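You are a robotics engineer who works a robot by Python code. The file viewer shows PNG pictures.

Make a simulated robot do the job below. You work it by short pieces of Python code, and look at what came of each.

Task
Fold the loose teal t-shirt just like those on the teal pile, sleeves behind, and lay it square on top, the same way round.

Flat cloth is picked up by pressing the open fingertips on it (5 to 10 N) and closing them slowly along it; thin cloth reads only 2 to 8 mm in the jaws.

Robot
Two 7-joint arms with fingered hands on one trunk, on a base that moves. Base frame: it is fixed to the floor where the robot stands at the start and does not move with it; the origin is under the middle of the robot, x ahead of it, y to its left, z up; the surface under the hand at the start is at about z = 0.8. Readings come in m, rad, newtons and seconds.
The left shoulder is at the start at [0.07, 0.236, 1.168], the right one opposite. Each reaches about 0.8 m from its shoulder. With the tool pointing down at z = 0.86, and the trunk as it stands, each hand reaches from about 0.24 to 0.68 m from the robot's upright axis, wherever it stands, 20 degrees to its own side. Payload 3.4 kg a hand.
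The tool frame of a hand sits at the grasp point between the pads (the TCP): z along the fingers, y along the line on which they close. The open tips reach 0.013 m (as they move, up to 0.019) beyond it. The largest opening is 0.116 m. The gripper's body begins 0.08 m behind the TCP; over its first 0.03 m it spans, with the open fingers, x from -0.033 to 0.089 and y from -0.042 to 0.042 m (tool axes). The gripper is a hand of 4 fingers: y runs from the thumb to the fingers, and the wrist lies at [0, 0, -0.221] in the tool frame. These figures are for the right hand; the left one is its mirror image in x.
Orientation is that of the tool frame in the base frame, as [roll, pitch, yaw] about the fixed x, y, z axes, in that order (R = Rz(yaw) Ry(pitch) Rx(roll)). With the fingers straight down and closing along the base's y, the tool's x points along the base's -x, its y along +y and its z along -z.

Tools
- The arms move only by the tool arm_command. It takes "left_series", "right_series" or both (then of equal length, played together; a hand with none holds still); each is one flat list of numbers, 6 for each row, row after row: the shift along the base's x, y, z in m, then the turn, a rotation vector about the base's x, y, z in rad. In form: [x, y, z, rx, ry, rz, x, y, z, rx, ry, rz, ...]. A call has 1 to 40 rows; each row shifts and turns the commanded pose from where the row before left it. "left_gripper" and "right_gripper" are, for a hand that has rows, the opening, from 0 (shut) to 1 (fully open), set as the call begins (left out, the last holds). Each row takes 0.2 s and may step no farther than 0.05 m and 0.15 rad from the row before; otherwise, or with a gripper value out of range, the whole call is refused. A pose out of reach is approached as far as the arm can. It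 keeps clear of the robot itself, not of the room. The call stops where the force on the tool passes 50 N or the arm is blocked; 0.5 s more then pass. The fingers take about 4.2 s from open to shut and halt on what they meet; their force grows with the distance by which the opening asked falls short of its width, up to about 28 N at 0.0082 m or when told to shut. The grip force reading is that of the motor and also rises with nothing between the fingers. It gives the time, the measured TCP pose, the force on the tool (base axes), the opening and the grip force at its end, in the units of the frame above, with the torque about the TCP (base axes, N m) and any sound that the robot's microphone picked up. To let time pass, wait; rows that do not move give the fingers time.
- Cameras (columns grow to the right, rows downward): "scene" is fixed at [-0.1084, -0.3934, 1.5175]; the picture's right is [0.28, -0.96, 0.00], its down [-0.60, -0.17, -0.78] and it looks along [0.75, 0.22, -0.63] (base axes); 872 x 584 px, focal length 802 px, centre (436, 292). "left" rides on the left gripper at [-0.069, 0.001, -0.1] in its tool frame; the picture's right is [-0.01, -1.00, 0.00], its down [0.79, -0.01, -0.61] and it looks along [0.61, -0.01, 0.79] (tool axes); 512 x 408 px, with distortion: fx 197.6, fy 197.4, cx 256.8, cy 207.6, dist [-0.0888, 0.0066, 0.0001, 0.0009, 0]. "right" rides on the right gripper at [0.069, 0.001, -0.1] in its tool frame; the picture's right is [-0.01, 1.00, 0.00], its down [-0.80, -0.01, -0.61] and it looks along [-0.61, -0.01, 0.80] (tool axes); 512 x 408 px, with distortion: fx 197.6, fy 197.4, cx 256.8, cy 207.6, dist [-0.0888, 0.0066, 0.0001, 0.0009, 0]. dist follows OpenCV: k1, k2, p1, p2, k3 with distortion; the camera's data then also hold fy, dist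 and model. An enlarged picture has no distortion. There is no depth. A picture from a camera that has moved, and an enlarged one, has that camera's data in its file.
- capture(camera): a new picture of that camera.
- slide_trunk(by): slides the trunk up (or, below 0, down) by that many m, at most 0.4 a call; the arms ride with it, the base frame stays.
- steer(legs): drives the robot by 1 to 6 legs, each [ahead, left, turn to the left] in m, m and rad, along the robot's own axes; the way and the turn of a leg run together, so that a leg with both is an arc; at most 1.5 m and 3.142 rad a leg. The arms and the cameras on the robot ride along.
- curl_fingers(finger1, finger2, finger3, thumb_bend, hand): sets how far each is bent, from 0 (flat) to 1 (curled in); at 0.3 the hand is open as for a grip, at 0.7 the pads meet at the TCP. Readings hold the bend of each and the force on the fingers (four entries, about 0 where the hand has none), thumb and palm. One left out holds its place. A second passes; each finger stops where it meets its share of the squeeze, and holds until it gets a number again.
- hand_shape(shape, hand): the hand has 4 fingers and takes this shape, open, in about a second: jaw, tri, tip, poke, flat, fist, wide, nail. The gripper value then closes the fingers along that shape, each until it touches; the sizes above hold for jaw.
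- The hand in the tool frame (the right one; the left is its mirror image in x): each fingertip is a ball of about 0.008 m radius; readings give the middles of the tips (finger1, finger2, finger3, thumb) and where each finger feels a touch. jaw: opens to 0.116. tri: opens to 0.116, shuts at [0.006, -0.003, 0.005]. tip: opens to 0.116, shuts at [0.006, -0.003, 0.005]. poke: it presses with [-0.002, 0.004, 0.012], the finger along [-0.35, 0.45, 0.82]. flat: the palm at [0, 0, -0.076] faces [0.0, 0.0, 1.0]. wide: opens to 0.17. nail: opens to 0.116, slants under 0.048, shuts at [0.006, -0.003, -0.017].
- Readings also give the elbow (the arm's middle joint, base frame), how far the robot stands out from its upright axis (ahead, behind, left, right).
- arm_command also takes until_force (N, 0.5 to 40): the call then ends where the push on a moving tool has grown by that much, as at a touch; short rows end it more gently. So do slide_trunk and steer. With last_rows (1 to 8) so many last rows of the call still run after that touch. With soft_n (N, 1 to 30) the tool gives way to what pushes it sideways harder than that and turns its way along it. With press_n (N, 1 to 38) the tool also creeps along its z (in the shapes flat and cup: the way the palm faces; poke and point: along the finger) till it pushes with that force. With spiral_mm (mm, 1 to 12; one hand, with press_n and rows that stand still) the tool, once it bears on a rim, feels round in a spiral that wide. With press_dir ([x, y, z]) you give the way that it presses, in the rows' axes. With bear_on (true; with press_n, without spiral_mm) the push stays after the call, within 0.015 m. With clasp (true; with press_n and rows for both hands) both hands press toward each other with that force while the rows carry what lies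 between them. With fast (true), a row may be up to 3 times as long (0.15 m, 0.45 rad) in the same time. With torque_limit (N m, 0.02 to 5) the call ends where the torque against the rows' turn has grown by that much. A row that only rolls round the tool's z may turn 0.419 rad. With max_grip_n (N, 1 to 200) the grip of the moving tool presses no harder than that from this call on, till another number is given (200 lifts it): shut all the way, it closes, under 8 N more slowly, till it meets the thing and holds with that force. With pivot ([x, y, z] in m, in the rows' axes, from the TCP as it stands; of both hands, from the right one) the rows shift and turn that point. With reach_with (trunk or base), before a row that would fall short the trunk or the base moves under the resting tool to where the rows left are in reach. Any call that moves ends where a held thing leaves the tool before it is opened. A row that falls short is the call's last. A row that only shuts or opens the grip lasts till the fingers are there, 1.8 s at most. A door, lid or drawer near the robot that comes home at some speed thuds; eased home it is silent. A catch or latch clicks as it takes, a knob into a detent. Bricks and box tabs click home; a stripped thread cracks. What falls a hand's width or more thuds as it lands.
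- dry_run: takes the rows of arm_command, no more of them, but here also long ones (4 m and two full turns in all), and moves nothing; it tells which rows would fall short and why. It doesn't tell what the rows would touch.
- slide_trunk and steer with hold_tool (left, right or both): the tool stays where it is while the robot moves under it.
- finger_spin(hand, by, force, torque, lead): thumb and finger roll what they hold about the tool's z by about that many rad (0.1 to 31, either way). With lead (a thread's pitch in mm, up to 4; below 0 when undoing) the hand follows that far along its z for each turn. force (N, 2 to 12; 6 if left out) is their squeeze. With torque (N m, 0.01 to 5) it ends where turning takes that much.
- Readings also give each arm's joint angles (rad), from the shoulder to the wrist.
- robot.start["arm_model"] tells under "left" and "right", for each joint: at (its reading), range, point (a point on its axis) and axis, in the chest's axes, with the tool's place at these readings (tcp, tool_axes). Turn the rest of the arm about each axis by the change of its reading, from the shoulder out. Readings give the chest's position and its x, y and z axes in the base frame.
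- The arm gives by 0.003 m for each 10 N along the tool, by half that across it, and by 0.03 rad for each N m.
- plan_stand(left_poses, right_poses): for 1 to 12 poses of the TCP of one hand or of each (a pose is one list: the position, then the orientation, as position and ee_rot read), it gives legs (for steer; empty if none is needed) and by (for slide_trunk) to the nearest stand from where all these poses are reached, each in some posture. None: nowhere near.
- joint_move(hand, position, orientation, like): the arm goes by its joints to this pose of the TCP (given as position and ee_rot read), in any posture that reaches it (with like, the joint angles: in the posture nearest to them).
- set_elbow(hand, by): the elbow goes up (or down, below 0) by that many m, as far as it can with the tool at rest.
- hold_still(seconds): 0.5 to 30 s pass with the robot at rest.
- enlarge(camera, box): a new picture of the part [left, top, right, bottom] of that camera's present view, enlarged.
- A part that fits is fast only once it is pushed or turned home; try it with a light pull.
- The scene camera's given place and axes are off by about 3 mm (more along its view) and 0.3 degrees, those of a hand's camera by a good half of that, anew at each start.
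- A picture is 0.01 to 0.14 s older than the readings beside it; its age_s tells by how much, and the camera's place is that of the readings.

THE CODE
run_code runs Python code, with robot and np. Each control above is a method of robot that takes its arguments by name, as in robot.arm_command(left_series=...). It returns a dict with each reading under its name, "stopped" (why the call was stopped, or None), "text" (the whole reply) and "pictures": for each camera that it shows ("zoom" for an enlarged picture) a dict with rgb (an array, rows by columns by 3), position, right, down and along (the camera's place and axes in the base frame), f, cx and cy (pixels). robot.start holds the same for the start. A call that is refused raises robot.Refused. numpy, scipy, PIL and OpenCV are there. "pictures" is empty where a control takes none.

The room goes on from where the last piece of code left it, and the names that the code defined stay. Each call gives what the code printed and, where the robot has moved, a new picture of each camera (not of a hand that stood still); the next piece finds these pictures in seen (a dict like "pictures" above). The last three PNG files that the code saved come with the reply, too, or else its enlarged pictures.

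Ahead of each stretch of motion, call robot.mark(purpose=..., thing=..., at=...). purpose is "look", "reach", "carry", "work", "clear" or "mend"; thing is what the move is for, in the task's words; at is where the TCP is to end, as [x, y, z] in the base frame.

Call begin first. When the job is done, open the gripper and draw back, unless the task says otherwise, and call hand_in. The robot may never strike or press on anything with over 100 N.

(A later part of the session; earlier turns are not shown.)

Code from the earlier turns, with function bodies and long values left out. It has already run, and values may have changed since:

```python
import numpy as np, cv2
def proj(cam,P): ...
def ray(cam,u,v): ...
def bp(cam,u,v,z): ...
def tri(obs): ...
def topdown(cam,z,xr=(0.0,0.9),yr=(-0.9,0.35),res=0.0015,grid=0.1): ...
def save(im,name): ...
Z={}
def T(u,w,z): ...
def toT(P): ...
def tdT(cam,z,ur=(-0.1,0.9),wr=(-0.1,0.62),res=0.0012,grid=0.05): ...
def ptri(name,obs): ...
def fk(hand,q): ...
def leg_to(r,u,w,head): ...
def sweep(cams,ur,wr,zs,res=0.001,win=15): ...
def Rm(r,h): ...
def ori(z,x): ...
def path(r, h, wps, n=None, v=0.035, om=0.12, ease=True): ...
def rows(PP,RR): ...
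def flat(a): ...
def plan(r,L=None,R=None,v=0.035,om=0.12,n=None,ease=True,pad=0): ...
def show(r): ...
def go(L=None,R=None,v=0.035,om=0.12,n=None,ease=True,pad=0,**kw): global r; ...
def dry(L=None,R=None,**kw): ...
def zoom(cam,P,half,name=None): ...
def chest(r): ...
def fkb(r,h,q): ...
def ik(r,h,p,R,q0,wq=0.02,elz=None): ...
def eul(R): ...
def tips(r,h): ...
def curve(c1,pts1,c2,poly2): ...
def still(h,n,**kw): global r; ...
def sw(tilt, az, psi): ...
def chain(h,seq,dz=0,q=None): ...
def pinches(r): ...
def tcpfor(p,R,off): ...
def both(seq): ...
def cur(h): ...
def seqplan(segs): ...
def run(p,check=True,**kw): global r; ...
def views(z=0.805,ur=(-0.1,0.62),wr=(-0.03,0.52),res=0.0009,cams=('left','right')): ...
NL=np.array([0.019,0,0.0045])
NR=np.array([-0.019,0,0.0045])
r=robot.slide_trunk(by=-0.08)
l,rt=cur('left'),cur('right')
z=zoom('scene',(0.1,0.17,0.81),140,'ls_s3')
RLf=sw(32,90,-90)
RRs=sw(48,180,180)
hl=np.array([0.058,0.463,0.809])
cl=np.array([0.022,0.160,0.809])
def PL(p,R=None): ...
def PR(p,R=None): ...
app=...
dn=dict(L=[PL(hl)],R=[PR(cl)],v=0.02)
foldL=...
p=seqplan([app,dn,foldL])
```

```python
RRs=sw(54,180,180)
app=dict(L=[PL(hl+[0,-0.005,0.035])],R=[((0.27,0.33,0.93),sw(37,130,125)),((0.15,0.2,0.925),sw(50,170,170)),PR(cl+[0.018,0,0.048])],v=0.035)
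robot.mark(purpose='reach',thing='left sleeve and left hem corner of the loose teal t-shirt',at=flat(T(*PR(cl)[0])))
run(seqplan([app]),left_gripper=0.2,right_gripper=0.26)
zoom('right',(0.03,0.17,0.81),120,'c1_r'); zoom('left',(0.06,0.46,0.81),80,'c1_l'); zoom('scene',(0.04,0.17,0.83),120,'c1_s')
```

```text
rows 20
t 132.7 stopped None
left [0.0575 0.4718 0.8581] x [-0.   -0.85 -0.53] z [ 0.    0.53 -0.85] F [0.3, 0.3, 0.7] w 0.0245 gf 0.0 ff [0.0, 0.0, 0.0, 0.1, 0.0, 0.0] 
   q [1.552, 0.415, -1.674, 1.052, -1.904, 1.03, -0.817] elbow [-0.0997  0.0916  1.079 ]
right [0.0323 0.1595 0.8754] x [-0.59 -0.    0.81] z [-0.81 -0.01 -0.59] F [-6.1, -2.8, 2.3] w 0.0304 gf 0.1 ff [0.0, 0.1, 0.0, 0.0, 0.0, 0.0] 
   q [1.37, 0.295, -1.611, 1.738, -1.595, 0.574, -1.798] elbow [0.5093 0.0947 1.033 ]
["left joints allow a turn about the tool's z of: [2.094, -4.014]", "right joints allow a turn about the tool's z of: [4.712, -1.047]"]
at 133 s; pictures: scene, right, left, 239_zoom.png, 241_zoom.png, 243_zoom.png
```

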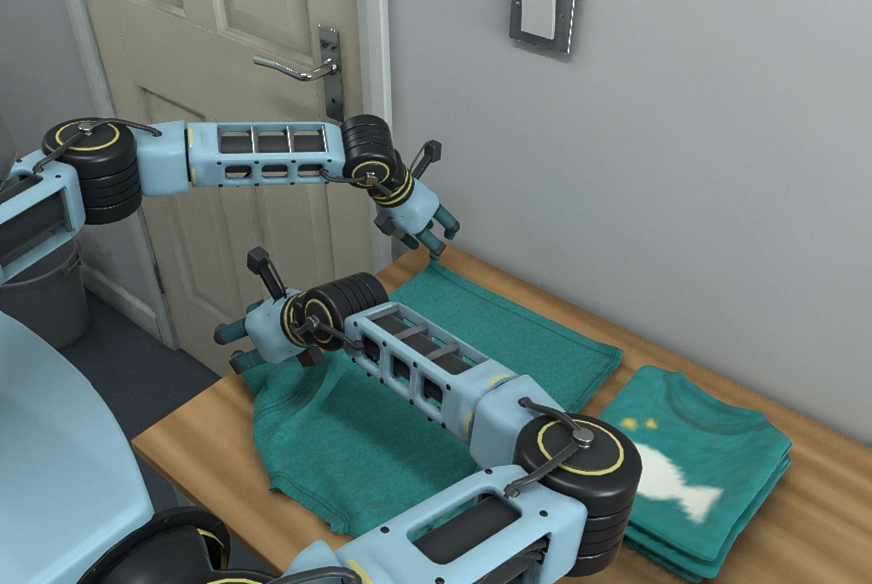

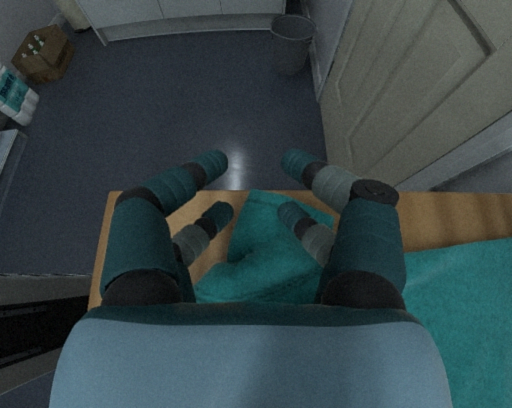

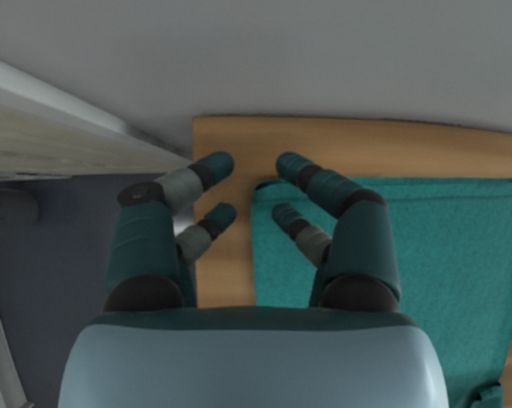

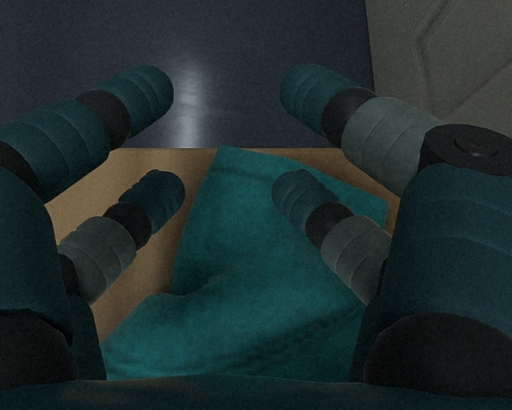

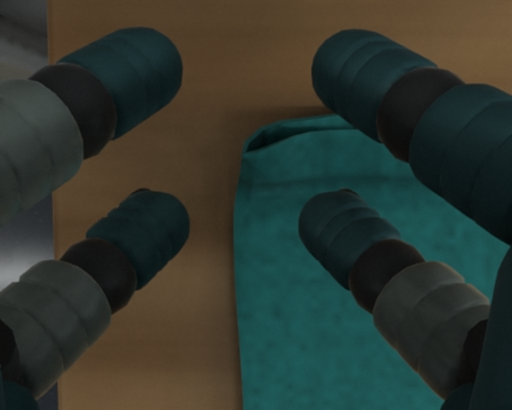

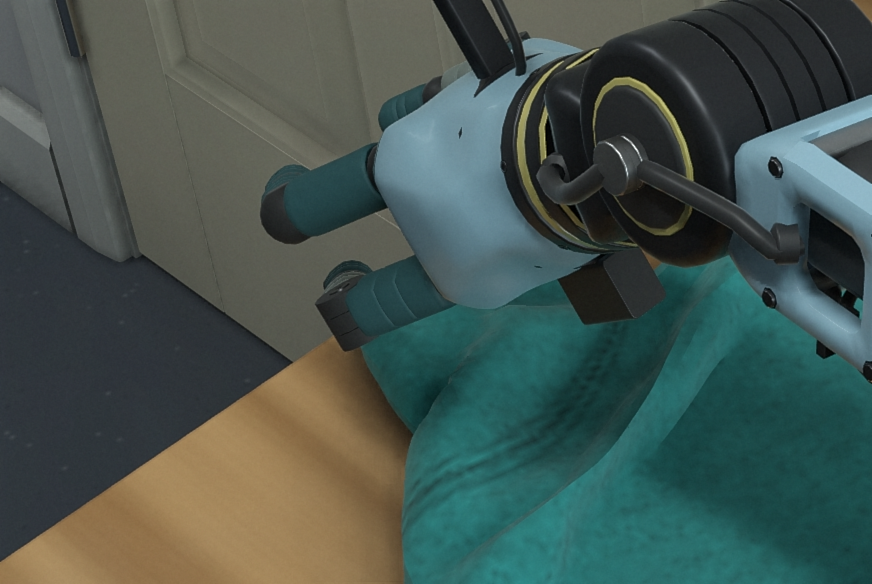

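```python
for uv in [(220,147),(200,195),(185,230),(172,285)]: print(toT(bp(Z['c1_r'],*uv,0.808)))
for uv in [(243,155),(234,210),(238,330),(300,118)]: print(toT(bp(Z['c1_l'],*uv,0.806)))
eR=toT(bp(Z['c1_r'],203,188,0.808)); eL=toT(bp(Z['c1_l'],234,215,0.806))
cl=np.array([0.022,eR[1]+0.008,0.8095]); hl=np.array([eL[0]+0.006,0.463,0.8095]); print(cl,hl)
run(plan(r,[PL(hl+[0,0,0.012]),PL(hl)],[PR(cl+[0.002,0,0.014]),PR(cl)],v=0.012,pad=1))
print(tips(r,'left'),tips(r,'right'))
```

```text
[0.001  0.1538 0.808 ]
[0.0255 0.1445 0.808 ]
[0.0423 0.1379 0.808 ]
[0.067 0.133 0.808]
[0.0555 0.4742 0.806 ]
[0.053  0.4587 0.806 ]
[0.0541 0.4239 0.806 ]
[0.0714 0.4845 0.806 ]
[0.022  0.1539 0.8095] [0.059  0.463  0.8095]
rows 7
t 134.4 stopped None
left [0.0595 0.477  0.8248] x [ 0.   -0.85 -0.53] z [-0.    0.53 -0.85] F [0.8, -0.2, 4.0] w 0.0245 gf 0.1 ff [0.0, 0.1, 0.2, 0.0, 0.0, 0.1] 
   q [1.492, 0.37, -1.693, 0.977, -1.932, 0.967, -0.81] elbow [-0.088   0.0946  1.064 ]
right [0.0153 0.1544 0.8286] x [-0.58 -0.    0.81] z [-0.81  0.   -0.58] F [-6.1, -2.5, 3.8] w 0.0304 gf 0.0 ff [0.0, 0.1, 0.0, 0.0, 0.0, 0.0] 
   q [1.288, 0.225, -1.672, 1.653, -1.679, 0.497, -1.799] elbow [0.49   0.0917 1.009 ]
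["left joints allow a turn about the tool's z of: [2.094, -4.014]", "right joints allow a turn about the tool's z of: [5.236, -1.222]"]
[[0.0381 0.4964 0.8301]
 [0.0387 0.4644 0.8107]
 [0.0791 0.4635 0.8104]
 [0.0788 0.4954 0.8308]] [[-0.0002  0.1777  0.8411]
 [ 0.0225  0.1767  0.8101]
 [ 0.0227  0.1315  0.8093]
 [ 0.0015  0.131   0.841 ]]
at 134 s; pictures: scene, right, left
```

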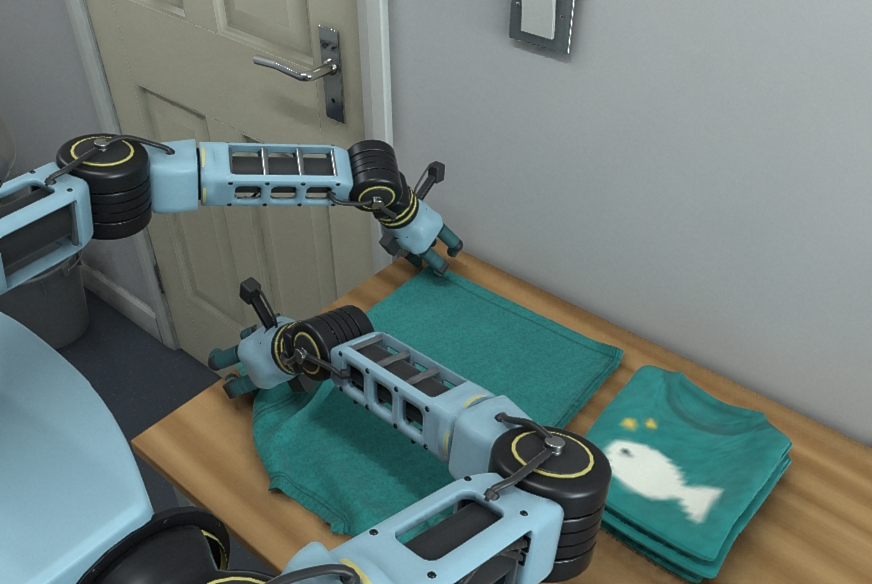

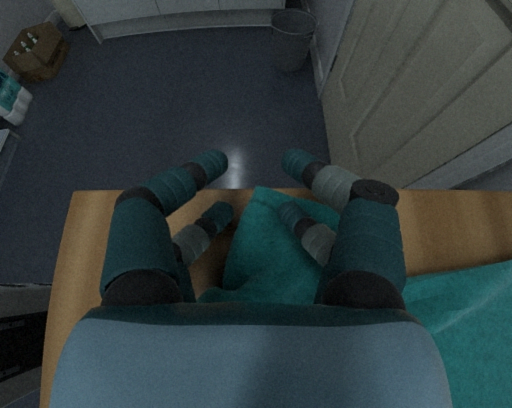

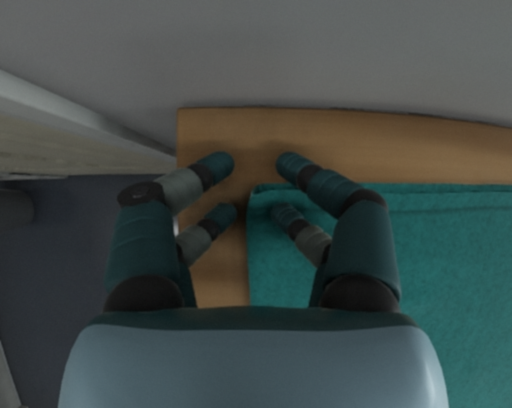

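```python
aL=np.zeros((7,6)); aL[0,2]=-0.001; aR=np.zeros((7,6)); aR[0,2]=-0.0018
r=robot.arm_command(left_series=flat(aL),right_series=flat(aR),left_gripper=0.0,right_gripper=0.0); show(r)
print(tips(r,'left'),tips(r,'right'))
zoom('right',(0.022,0.154,0.81),75); zoom('left',(0.06,0.463,0.81),75)
```

```text
t 136.5 stopped None
left [0.0599 0.4759 0.8251] x [ 0.   -0.85 -0.53] z [-0.    0.53 -0.85] F [0.3, 0.7, 6.3] w 0.0 gf 27.7 ff [0.0, 2.6, 0.1, 0.1, 0.0, 0.0] 
   q [1.489, 0.367, -1.691, 0.972, -1.93, 0.965, -0.813] elbow [-0.0866  0.0941  1.064 ]
right [0.016  0.1546 0.8278] x [-0.58 -0.    0.81] z [-0.81  0.   -0.58] F [-6.7, -3.0, 8.9] w 0.0 gf 27.5 ff [0.1, 0.7, 1.3, 0.1, 0.1, 0.0] 
   q [1.302, 0.222, -1.693, 1.646, -1.667, 0.478, -1.801] elbow [0.4896 0.0926 1.013 ]
["left joints allow a turn about the tool's z of: [2.094, -4.014]", "right joints allow a turn about the tool's z of: [5.236, -1.222]"]
[[0.0547 0.4951 0.8295]
 [0.0532 0.4629 0.8103]
 [0.0685 0.4624 0.8105]
 [0.0639 0.4943 0.8311]] [[0.0007 0.1606 0.8403]
 [0.0223 0.1657 0.8087]
 [0.0224 0.1498 0.8094]
 [0.0003 0.1512 0.8402]]
at 137 s; pictures: scene, right, left, 250_zoom.png, 252_zoom.png
```

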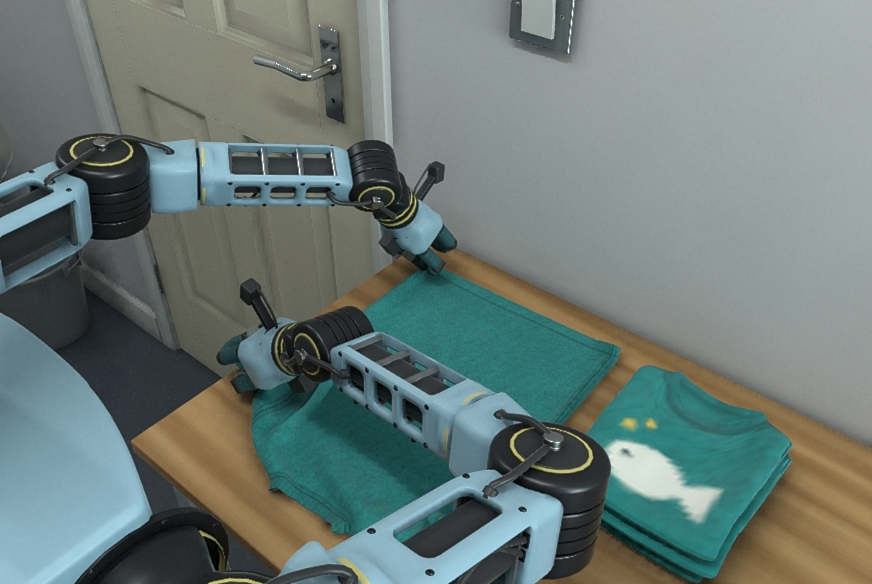

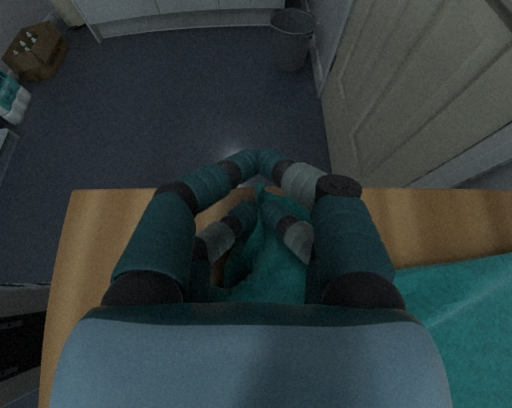

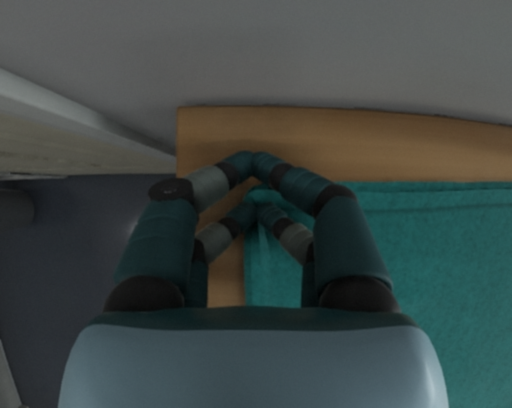

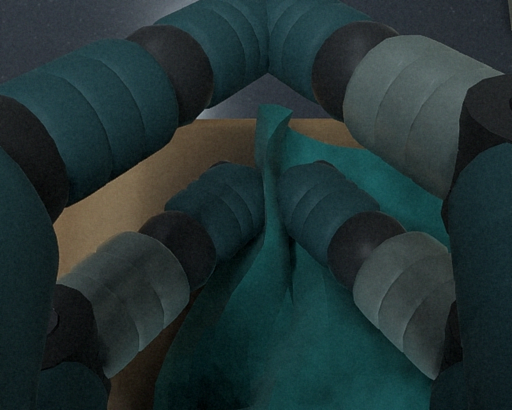

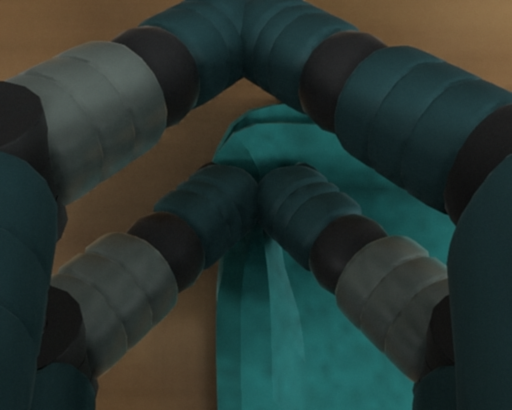

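```python
robot.mark(purpose='work',thing='loose teal t-shirt: fold its left side and sleeve onto the back',at=flat(T(*PR((0.262,0.148,0.83))[0])))
f1=dict(L=[PL((0.063,0.463,0.826)),PL((0.088,0.463,0.848)),PL((0.122,0.463,0.858))],
        R=[PR((0.02,0.148,0.865)),PR((0.068,0.146,0.921)),PR((0.128,0.146,0.936))],v=0.025)
run(seqplan([f1]))
zoom('scene',(0.14,0.26,0.85),200,'f1_s')
```

```text
rows 10
t 140.1 stopped None
left [0.1217 0.4777 0.8689] x [ 0.   -0.85 -0.53] z [ 0.    0.53 -0.85] F [0.5, 0.6, 0.2] w 0.0 gf 28.5 ff [0.0, 0.0, 0.0, 0.0, 0.1, 0.0] 
   q [1.559, 0.222, -1.665, 0.904, -1.915, 1.063, -0.768] elbow [-0.0472  0.1038  1.083 ]
right [0.1195 0.1456 0.9518] x [-0.59  0.01  0.81] z [-0.81 -0.   -0.59] F [-5.7, -2.3, 1.8] w 0.0 gf 27.9 ff [0.1, 0.0, 0.0, 0.0, 0.0, 0.1] 
   q [1.464, 0.623, -1.482, 2.047, -1.447, 0.709, -1.801] elbow [0.5935 0.0672 1.066 ]
["left joints allow a turn about the tool's z of: [2.269, -3.84]", "right joints allow a turn about the tool's z of: [6.283, -1.047]"]
at 140 s; pictures: scene, right, left, 257_zoom.png
```

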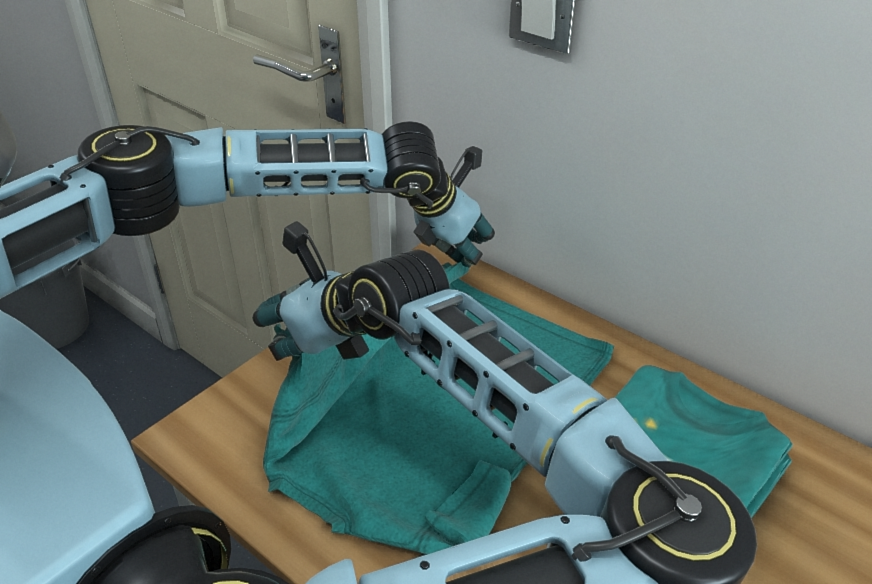

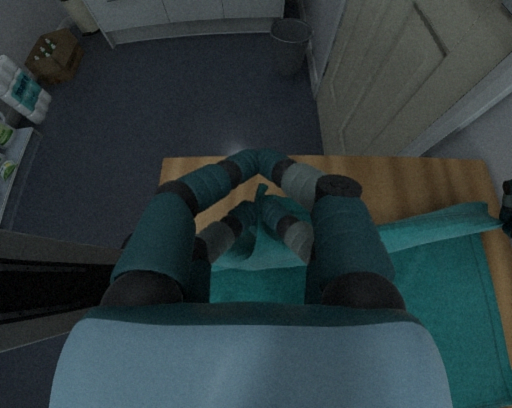

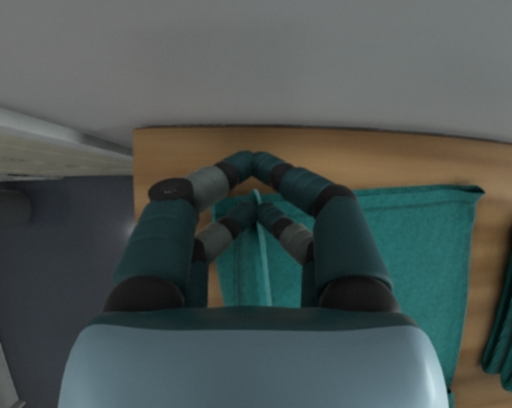

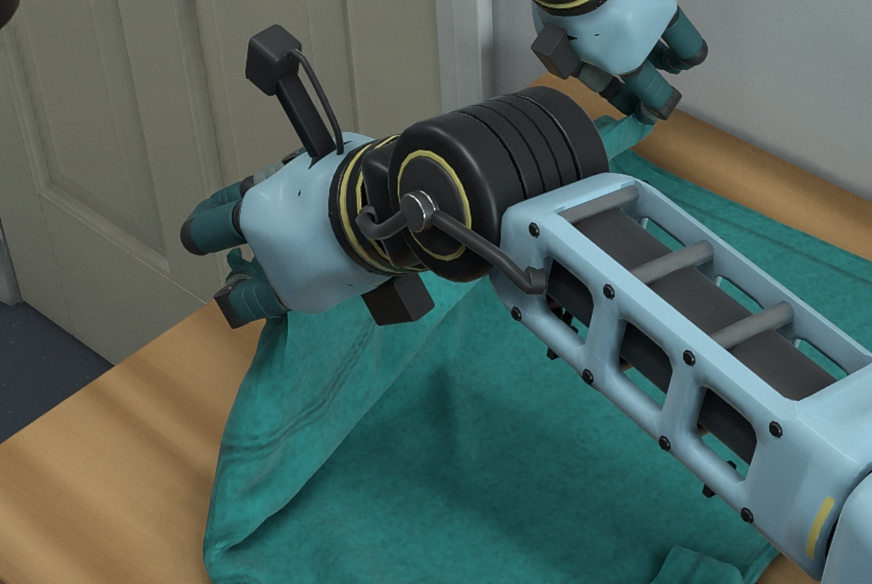

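```python
Z['f1_r']=robot.enlarge(camera='right', box=[370,150,512,330])['pictures']['zoom']
V=views(z=0.806,ur=(-0.02,0.46),wr=(0.0,0.56),res=0.0008,cams=('left','right'))
save(tdT(seen['scene'],0.806,(-0.02,0.46),(0.0,0.56),0.0008),'td_scene.png')
```

```text
at 144 s; pictures: td_left.png, td_right.png, td_scene.png
```

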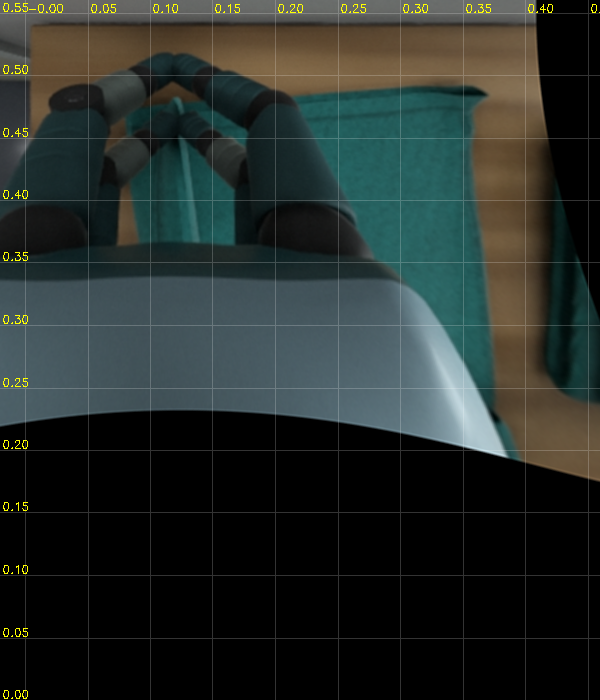

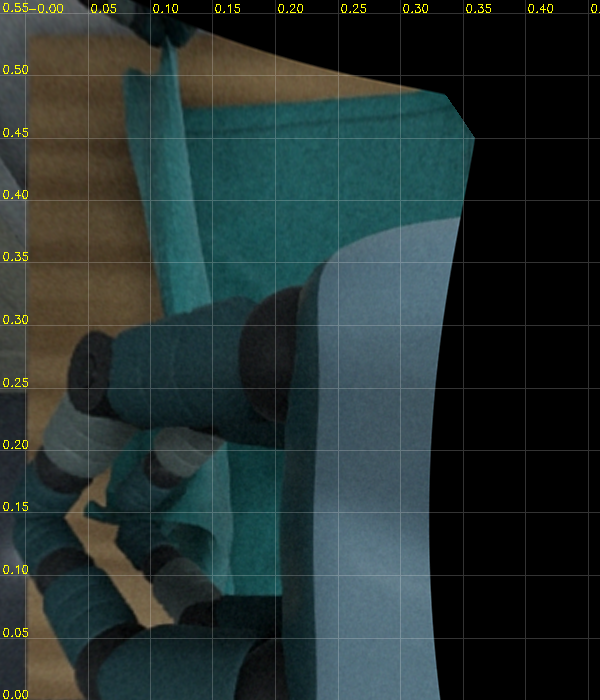

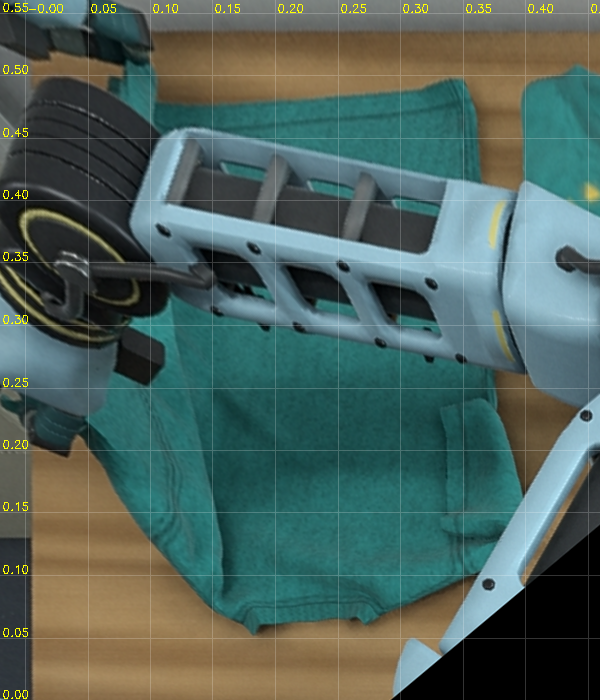

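```python
f2=dict(L=[PL((0.155,0.463,0.851)),PL((0.178,0.464,0.838)),PL((0.19,0.465,0.826))],
        R=[PR((0.20,0.148,0.908)),PR((0.247,0.150,0.86)),PR((0.266,0.151,0.832))],v=0.022)
run(seqplan([f2]))
V=views(z=0.812,ur=(-0.02,0.46),wr=(0.0,0.56),res=0.0008,cams=('left','right'))
save(tdT(robot.capture(camera='scene')['pictures']['scene'],0.812,(-0.02,0.46),(0.0,0.56),0.0008),'td_scene.png')
```

```text
rows 11
t 150.3 stopped None
left [0.1907 0.4785 0.8399] x [-0.   -0.85 -0.53] z [-0.    0.53 -0.85] F [1.2, 1.1, -0.1] w 0.0 gf 27.9 ff [0.0, 0.0, 0.1, 0.0, 0.0, 0.0] 
   q [1.494, -0.075, -1.672, 0.564, -1.913, 1.028, -0.803] elbow [0.0332 0.0998 1.064 ]
right [0.2583 0.151  0.8505] x [-0.59  0.    0.81] z [-0.81 -0.   -0.59] F [-6.2, -3.0, 3.2] w 0.0 gf 27.8 ff [0.1, 0.0, 0.0, 0.0, 0.1, 0.1] 
   q [1.152, 1.068, -1.463, 2.107, -1.192, 0.7, -2.457] elbow [ 0.6834 -0.0255  1.027 ]
["left joints allow a turn about the tool's z of: [2.094, -3.84]", "right joints allow a turn about the tool's z of: [6.283, -0.524]"]
at 151 s; pictures: scene, right, left, td_left.png, td_right.png, td_scene.png
```

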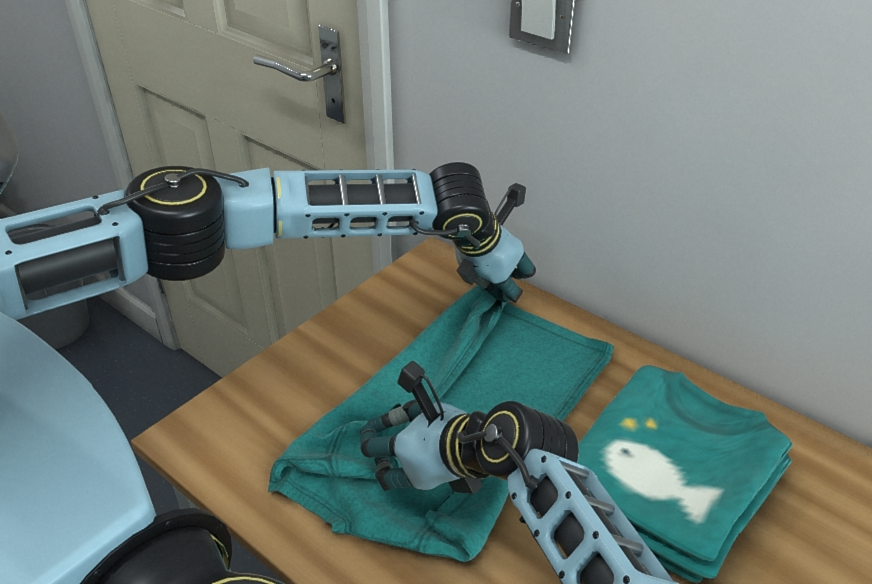

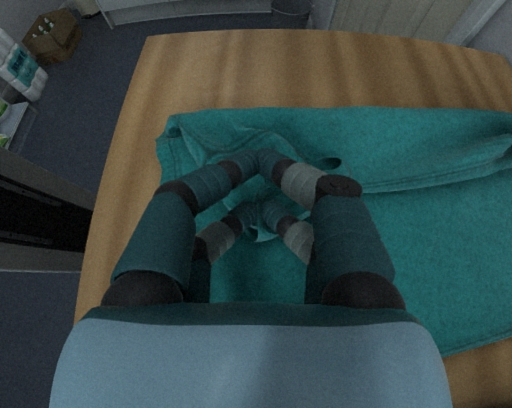

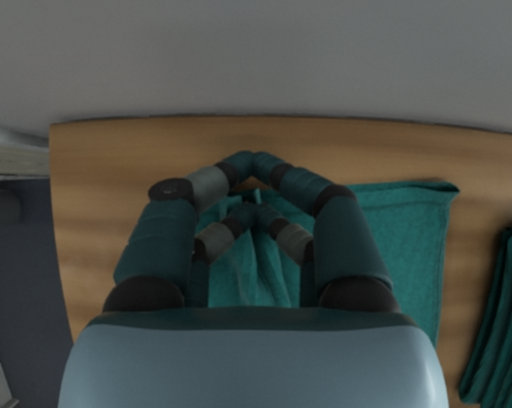

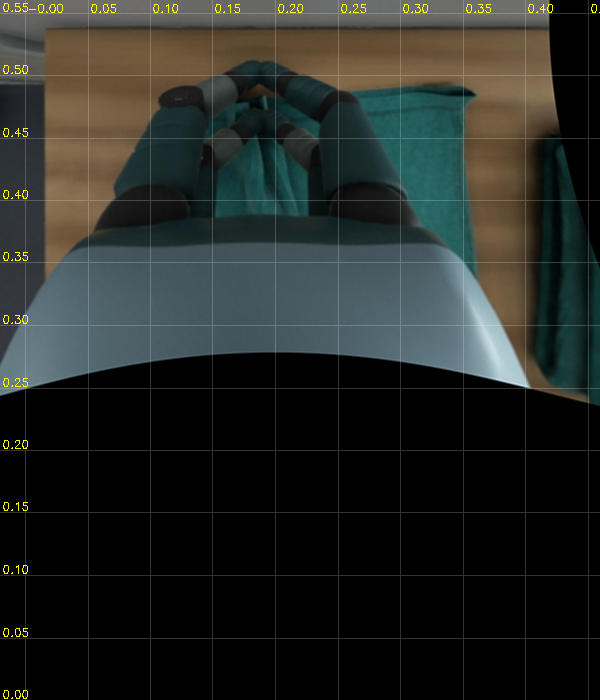

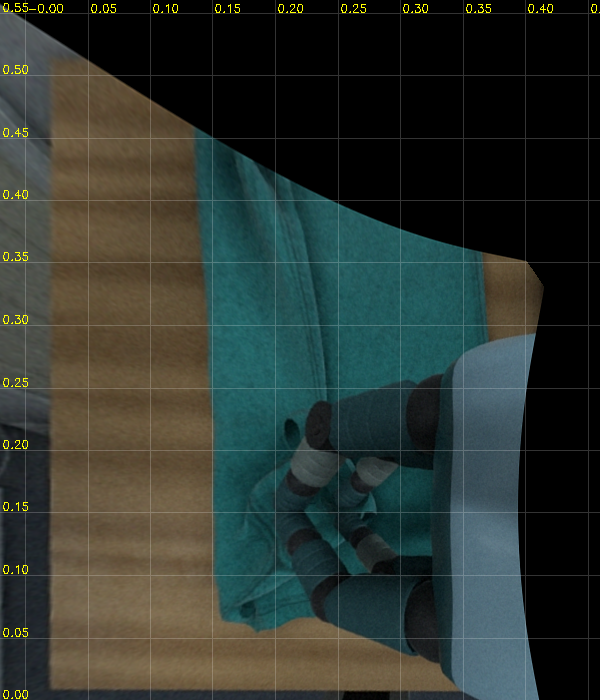

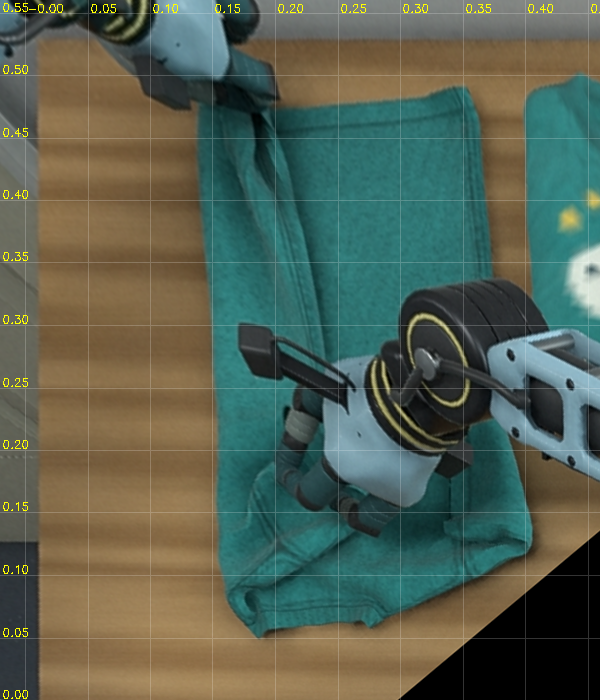

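```python
robot.mark(purpose='mend',thing='left fold lies too far in: roll it back',at=flat(T(*PR((0.185,0.143,0.89))[0])))
f3=dict(L=[PL((0.17,0.466,0.842)),PL((0.138,0.467,0.848))],R=[PR((0.235,0.147,0.872)),PR((0.185,0.143,0.89))],v=0.018)
run(seqplan([f3]))
def tds(z=0.812,ur=(-0.02,0.46),wr=(0.0,0.56),cams=('right','scene'),res=0.0008,grid=0.05):
    global V
    V={c:robot.capture(camera=c)['pictures'][c] for c in cams}
    save(np.hstack([tdT(V[c],z,ur,wr,res,grid) for c in cams]),'a.png')
tds()
```

```text
rows 8
t 153.4 stopped None
left [0.1364 0.4798 0.8619] x [ 0.   -0.85 -0.53] z [ 0.    0.53 -0.85] F [0.6, 0.9, 0.2] w 0.0 gf 27.4 ff [0.0, 0.0, 0.1, 0.0, 0.1, 0.0] 
   q [1.545, 0.159, -1.667, 0.831, -1.913, 1.056, -0.775] elbow [-0.0302  0.1047  1.078 ]
right [0.1771 0.1436 0.9081] x [-0.59 -0.01  0.81] z [-0.81  0.   -0.59] F [-5.9, -2.8, 2.8] w 0.0 gf 28.3 ff [0.0, 0.1, 0.0, 0.0, 0.0, 0.0] 
   q [1.342, 0.834, -1.496, 2.138, -1.405, 0.679, -2.018] elbow [0.6405 0.03   1.044 ]
["left joints allow a turn about the tool's z of: [2.094, -3.84]", "right joints allow a turn about the tool's z of: [6.283, -0.873]"]
at 154 s; pictures: scene, right, left, a.png
```

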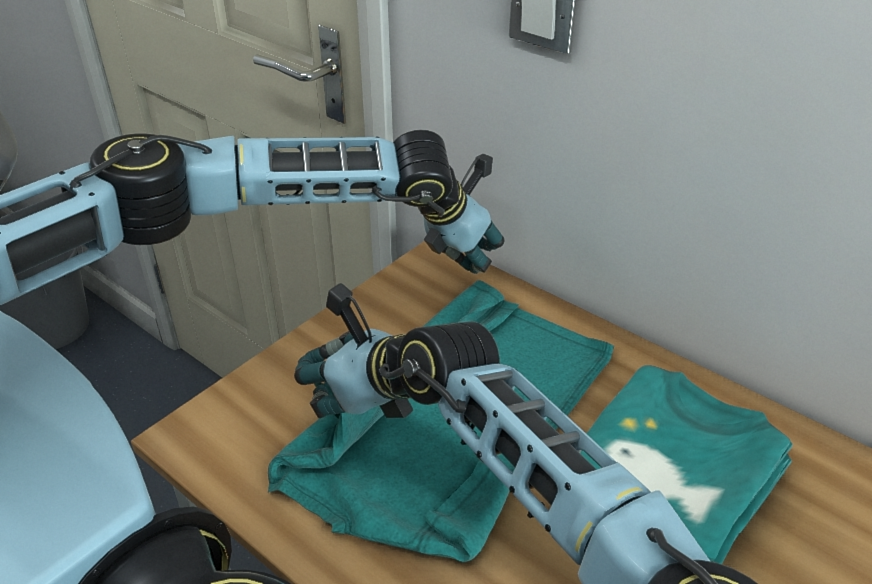

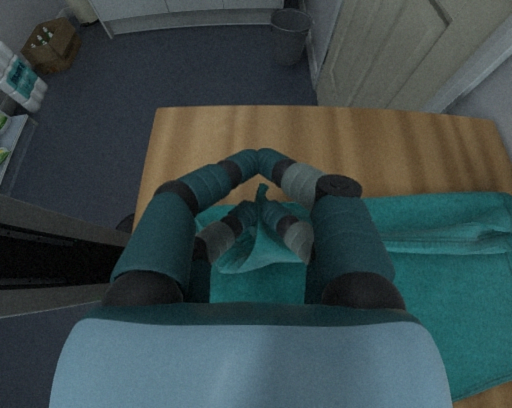

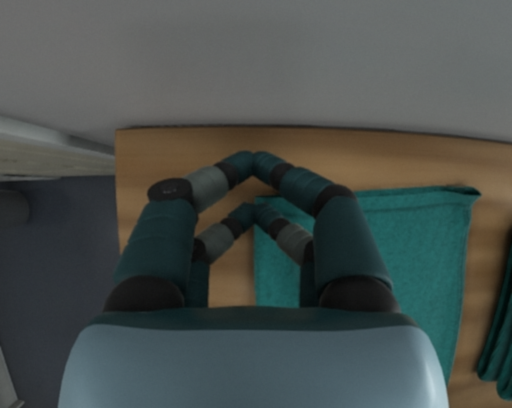

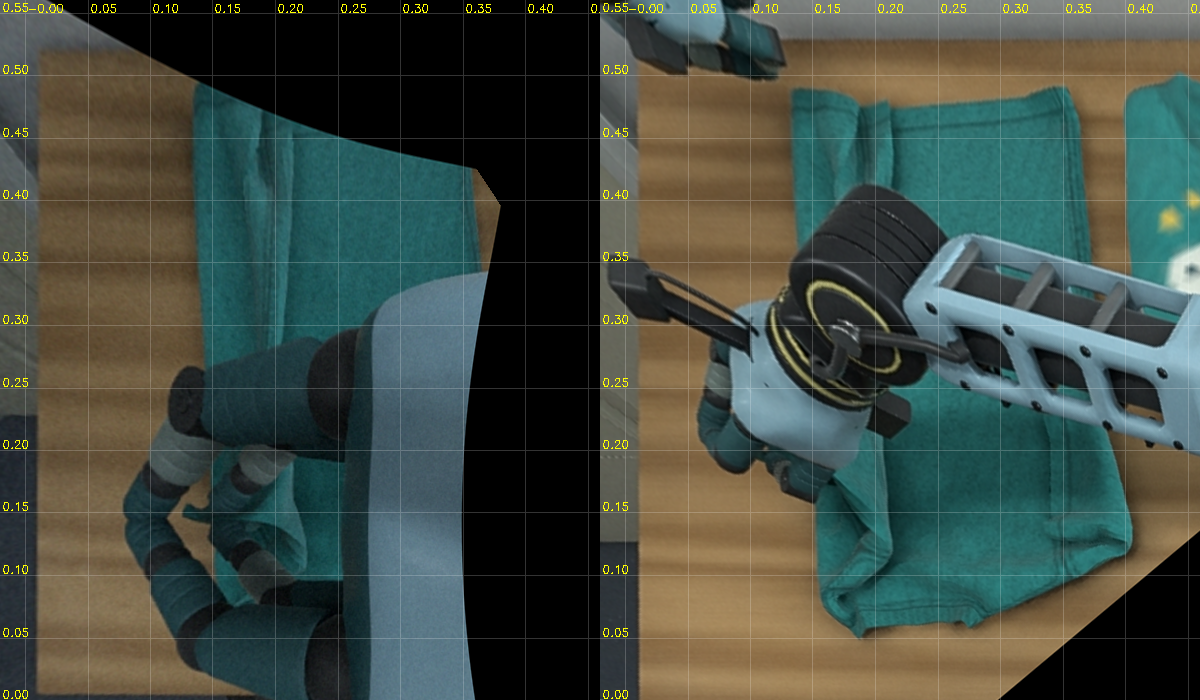

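```python
robot.mark(purpose='work',thing='loose teal t-shirt: lay the left sleeve flat on the back',at=flat(T(*PR((0.282,0.153,0.826))[0])))
f4=dict(L=[((0.11,0.44,0.92),None),((0.07,0.36,0.98),sw(28,80,-70))],R=[PR((0.235,0.148,0.878)),PR((0.27,0.152,0.845)),PR((0.282,0.153,0.826))],v=0.022)
run(seqplan([f4]),left_gripper=0.36)
tds(cams=('left','scene'))
```

```text
rows 11
t 157.1 stopped None
left [0.0711 0.3598 0.9803] x [ 0.36 -0.84 -0.41] z [ 0.08  0.47 -0.88] F [-0.1, 0.2, 0.1] w 0.0422 gf 0.0 ff [0.0, 0.1, 0.1, 0.0, 0.0, 0.0] 
   q [1.765, 0.71, -1.552, 1.632, -1.759, 1.347, -0.272] elbow [-0.172   0.0523  1.132 ]
right [0.2747 0.1529 0.8439] x [-0.58  0.    0.81] z [-0.81 -0.   -0.58] F [-6.8, -2.6, 2.9] w 0.0 gf 28.3 ff [0.0, 0.1, 0.0, 0.0, 0.1, 0.1] 
   q [1.143, 1.11, -1.471, 2.091, -1.129, 0.707, -2.55] elbow [ 0.6896 -0.0347  1.029 ]
["left joints allow a turn about the tool's z of: [2.618, -3.316]", "right joints allow a turn about the tool's z of: [6.283, -0.524]"]
at 157 s; pictures: scene, right, left, a.png
```

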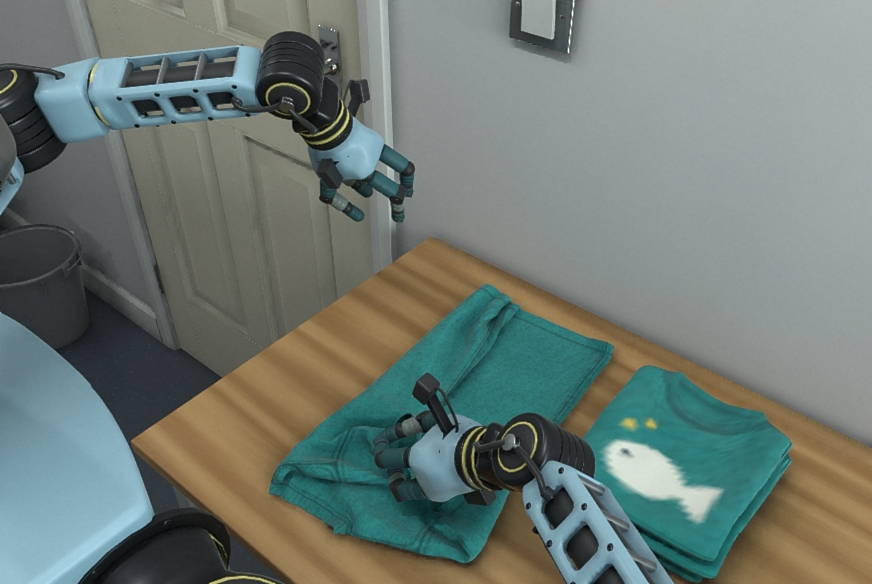

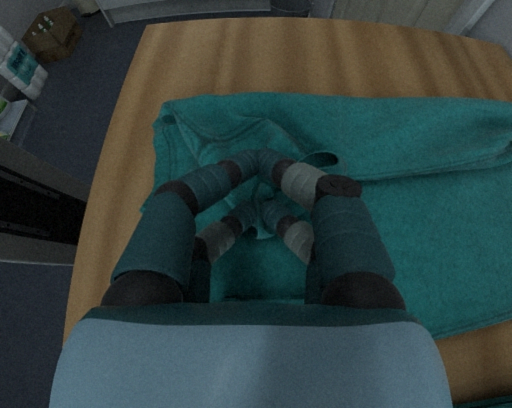

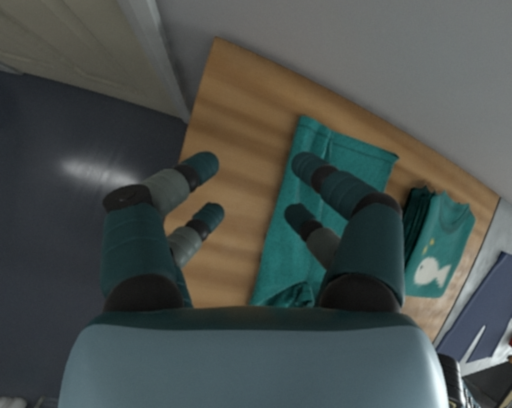

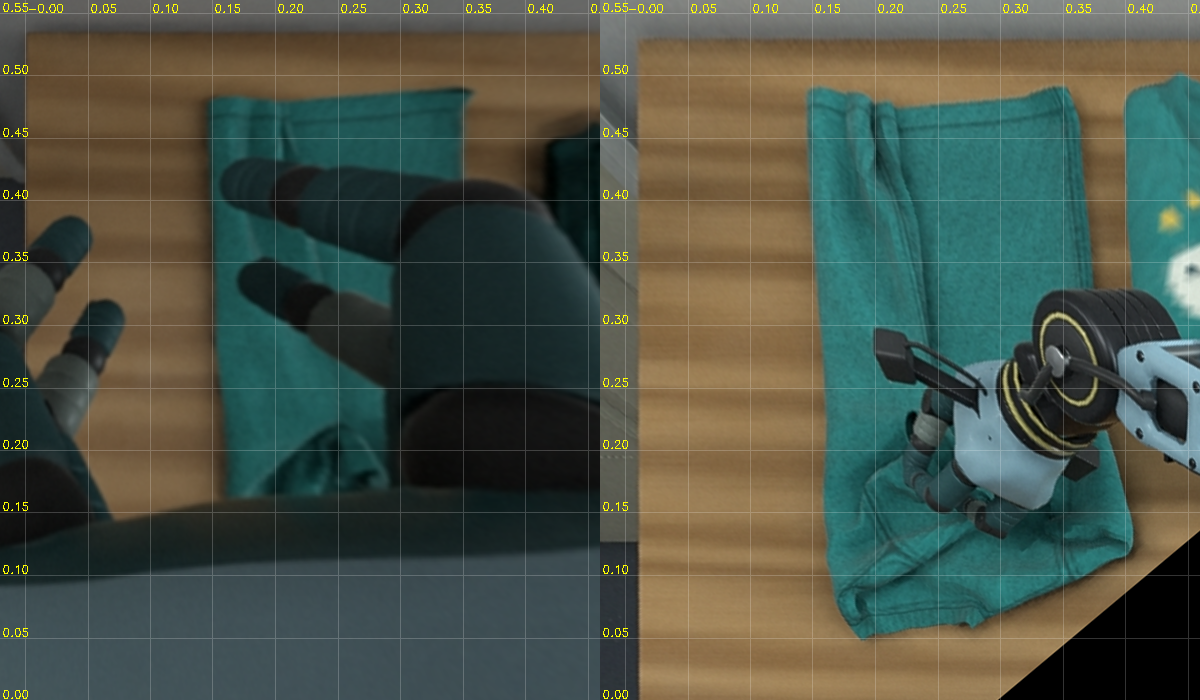

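```python
robot.mark(purpose='mend',thing='left fold lies too far in: peel it back by the sleeve',at=flat(T(*PR((0.07,0.142,0.885))[0])))
f5=dict(R=[PR((0.255,0.151,0.865)),PR((0.2,0.148,0.908)),PR((0.135,0.145,0.922)),PR((0.092,0.143,0.905)),PR((0.068,0.142,0.88))],v=0.028)
run(seqplan([f5]))
tds(cams=('left','right','scene'),ur=(-0.02,0.42),res=0.0009)
```

```text
rows 12
t 160.3 stopped None
left [0.0703 0.36   0.9802] x [ 0.36 -0.84 -0.41] z [ 0.08  0.47 -0.88] F [0.5, 0.3, 0.4] w 0.0422 gf 0.1 ff [0.0, 0.0, 0.0, 0.0, 0.1, 0.0] 
   q [1.763, 0.71, -1.553, 1.634, -1.761, 1.344, -0.271] elbow [-0.172   0.0523  1.133 ]
right [0.0602 0.1414 0.8982] x [-0.59 -0.    0.8 ] z [-0.8  -0.   -0.59] F [-6.4, -3.1, 2.6] w 0.0 gf 27.8 ff [0.1, 0.0, 0.1, 0.0, 0.0, 0.0] 
   q [1.4, 0.41, -1.587, 1.904, -1.646, 0.611, -1.698] elbow [0.5396 0.0883 1.044 ]
["right joints allow a turn about the tool's z of: [4.712, -1.222]"]
at 160 s; pictures: scene, right, a.png
```

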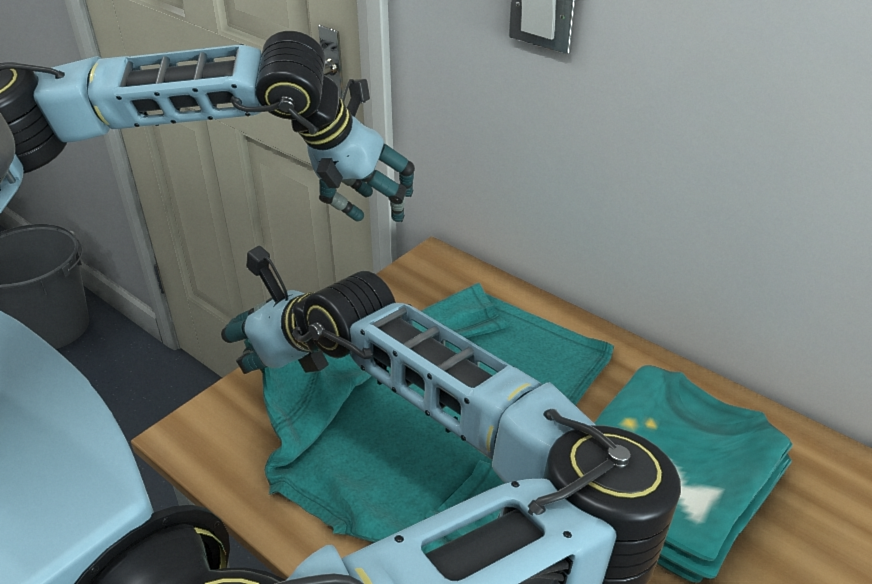

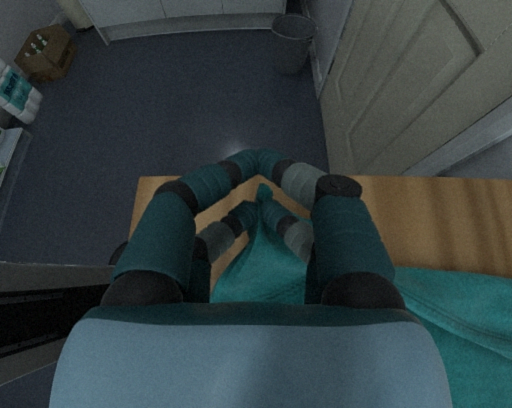

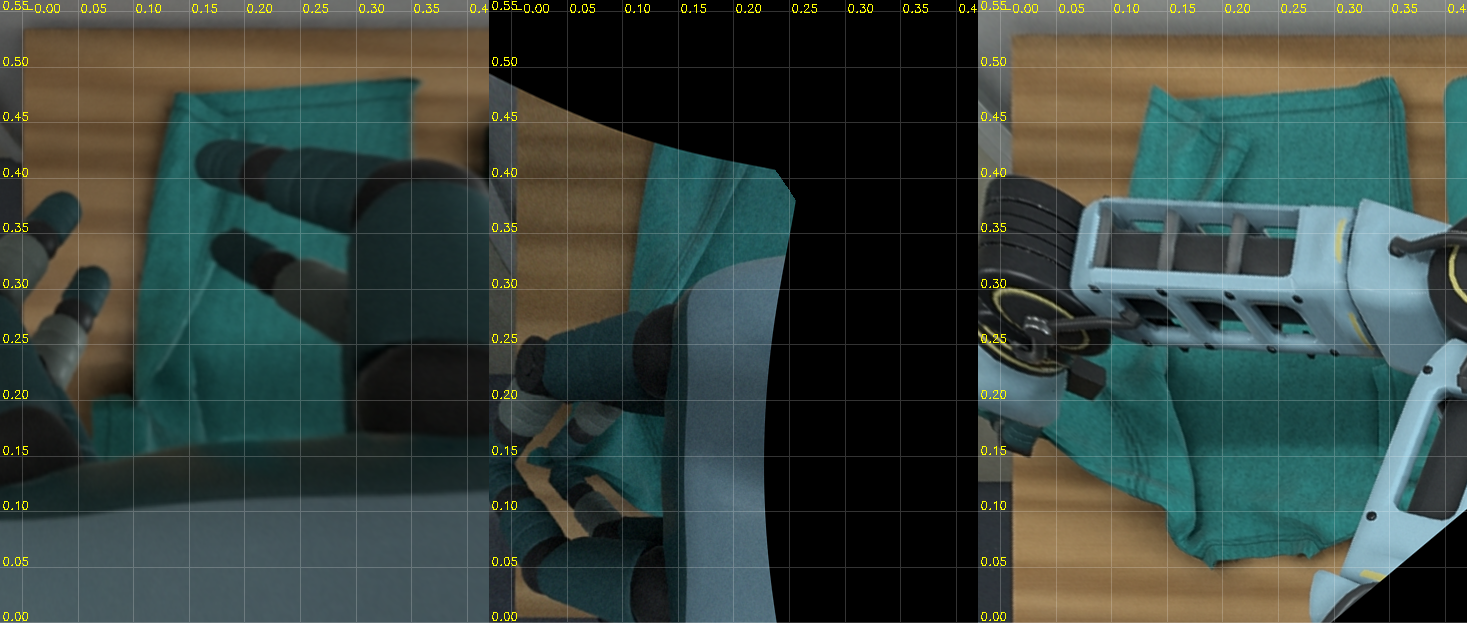

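```python
robot.mark(purpose='mend',thing='pleat in the left shoulder: draw the sleeve out flat',at=flat(T(*PR((0.004,0.132,0.835))[0])))
run(seqplan([dict(R=[PR((0.032,0.136,0.86)),PR((0.004,0.132,0.835))],v=0.018)]))
tds(cams=('left','scene'),ur=(-0.04,0.42),res=0.0008)
zoom('scene',(0.13,0.15,0.81),130)
```

```text
rows 7
t 163.4 stopped None
left [0.0701 0.3603 0.9803] x [ 0.36 -0.84 -0.41] z [ 0.08  0.47 -0.88] F [0.0, -0.2, -0.1] w 0.0422 gf 0.0 ff [0.0, 0.0, 0.1, 0.0, 0.1, 0.1] 
   q [1.763, 0.71, -1.553, 1.632, -1.761, 1.344, -0.271] elbow [-0.172   0.0523  1.133 ]
right [-0.0029  0.1327  0.853 ] x [-0.59  0.    0.81] z [-0.81  0.01 -0.59] F [-6.6, -2.6, 2.5] w 0.0 gf 27.8 ff [0.0, 0.0, 0.0, 0.0, 0.0, 0.1] 
   q [1.339, 0.18, -1.672, 1.71, -1.806, 0.52, -1.59] elbow [0.4781 0.0963 1.023 ]
["right joints allow a turn about the tool's z of: [5.061, -1.396]"]
at 164 s; pictures: scene, right, a.png
```

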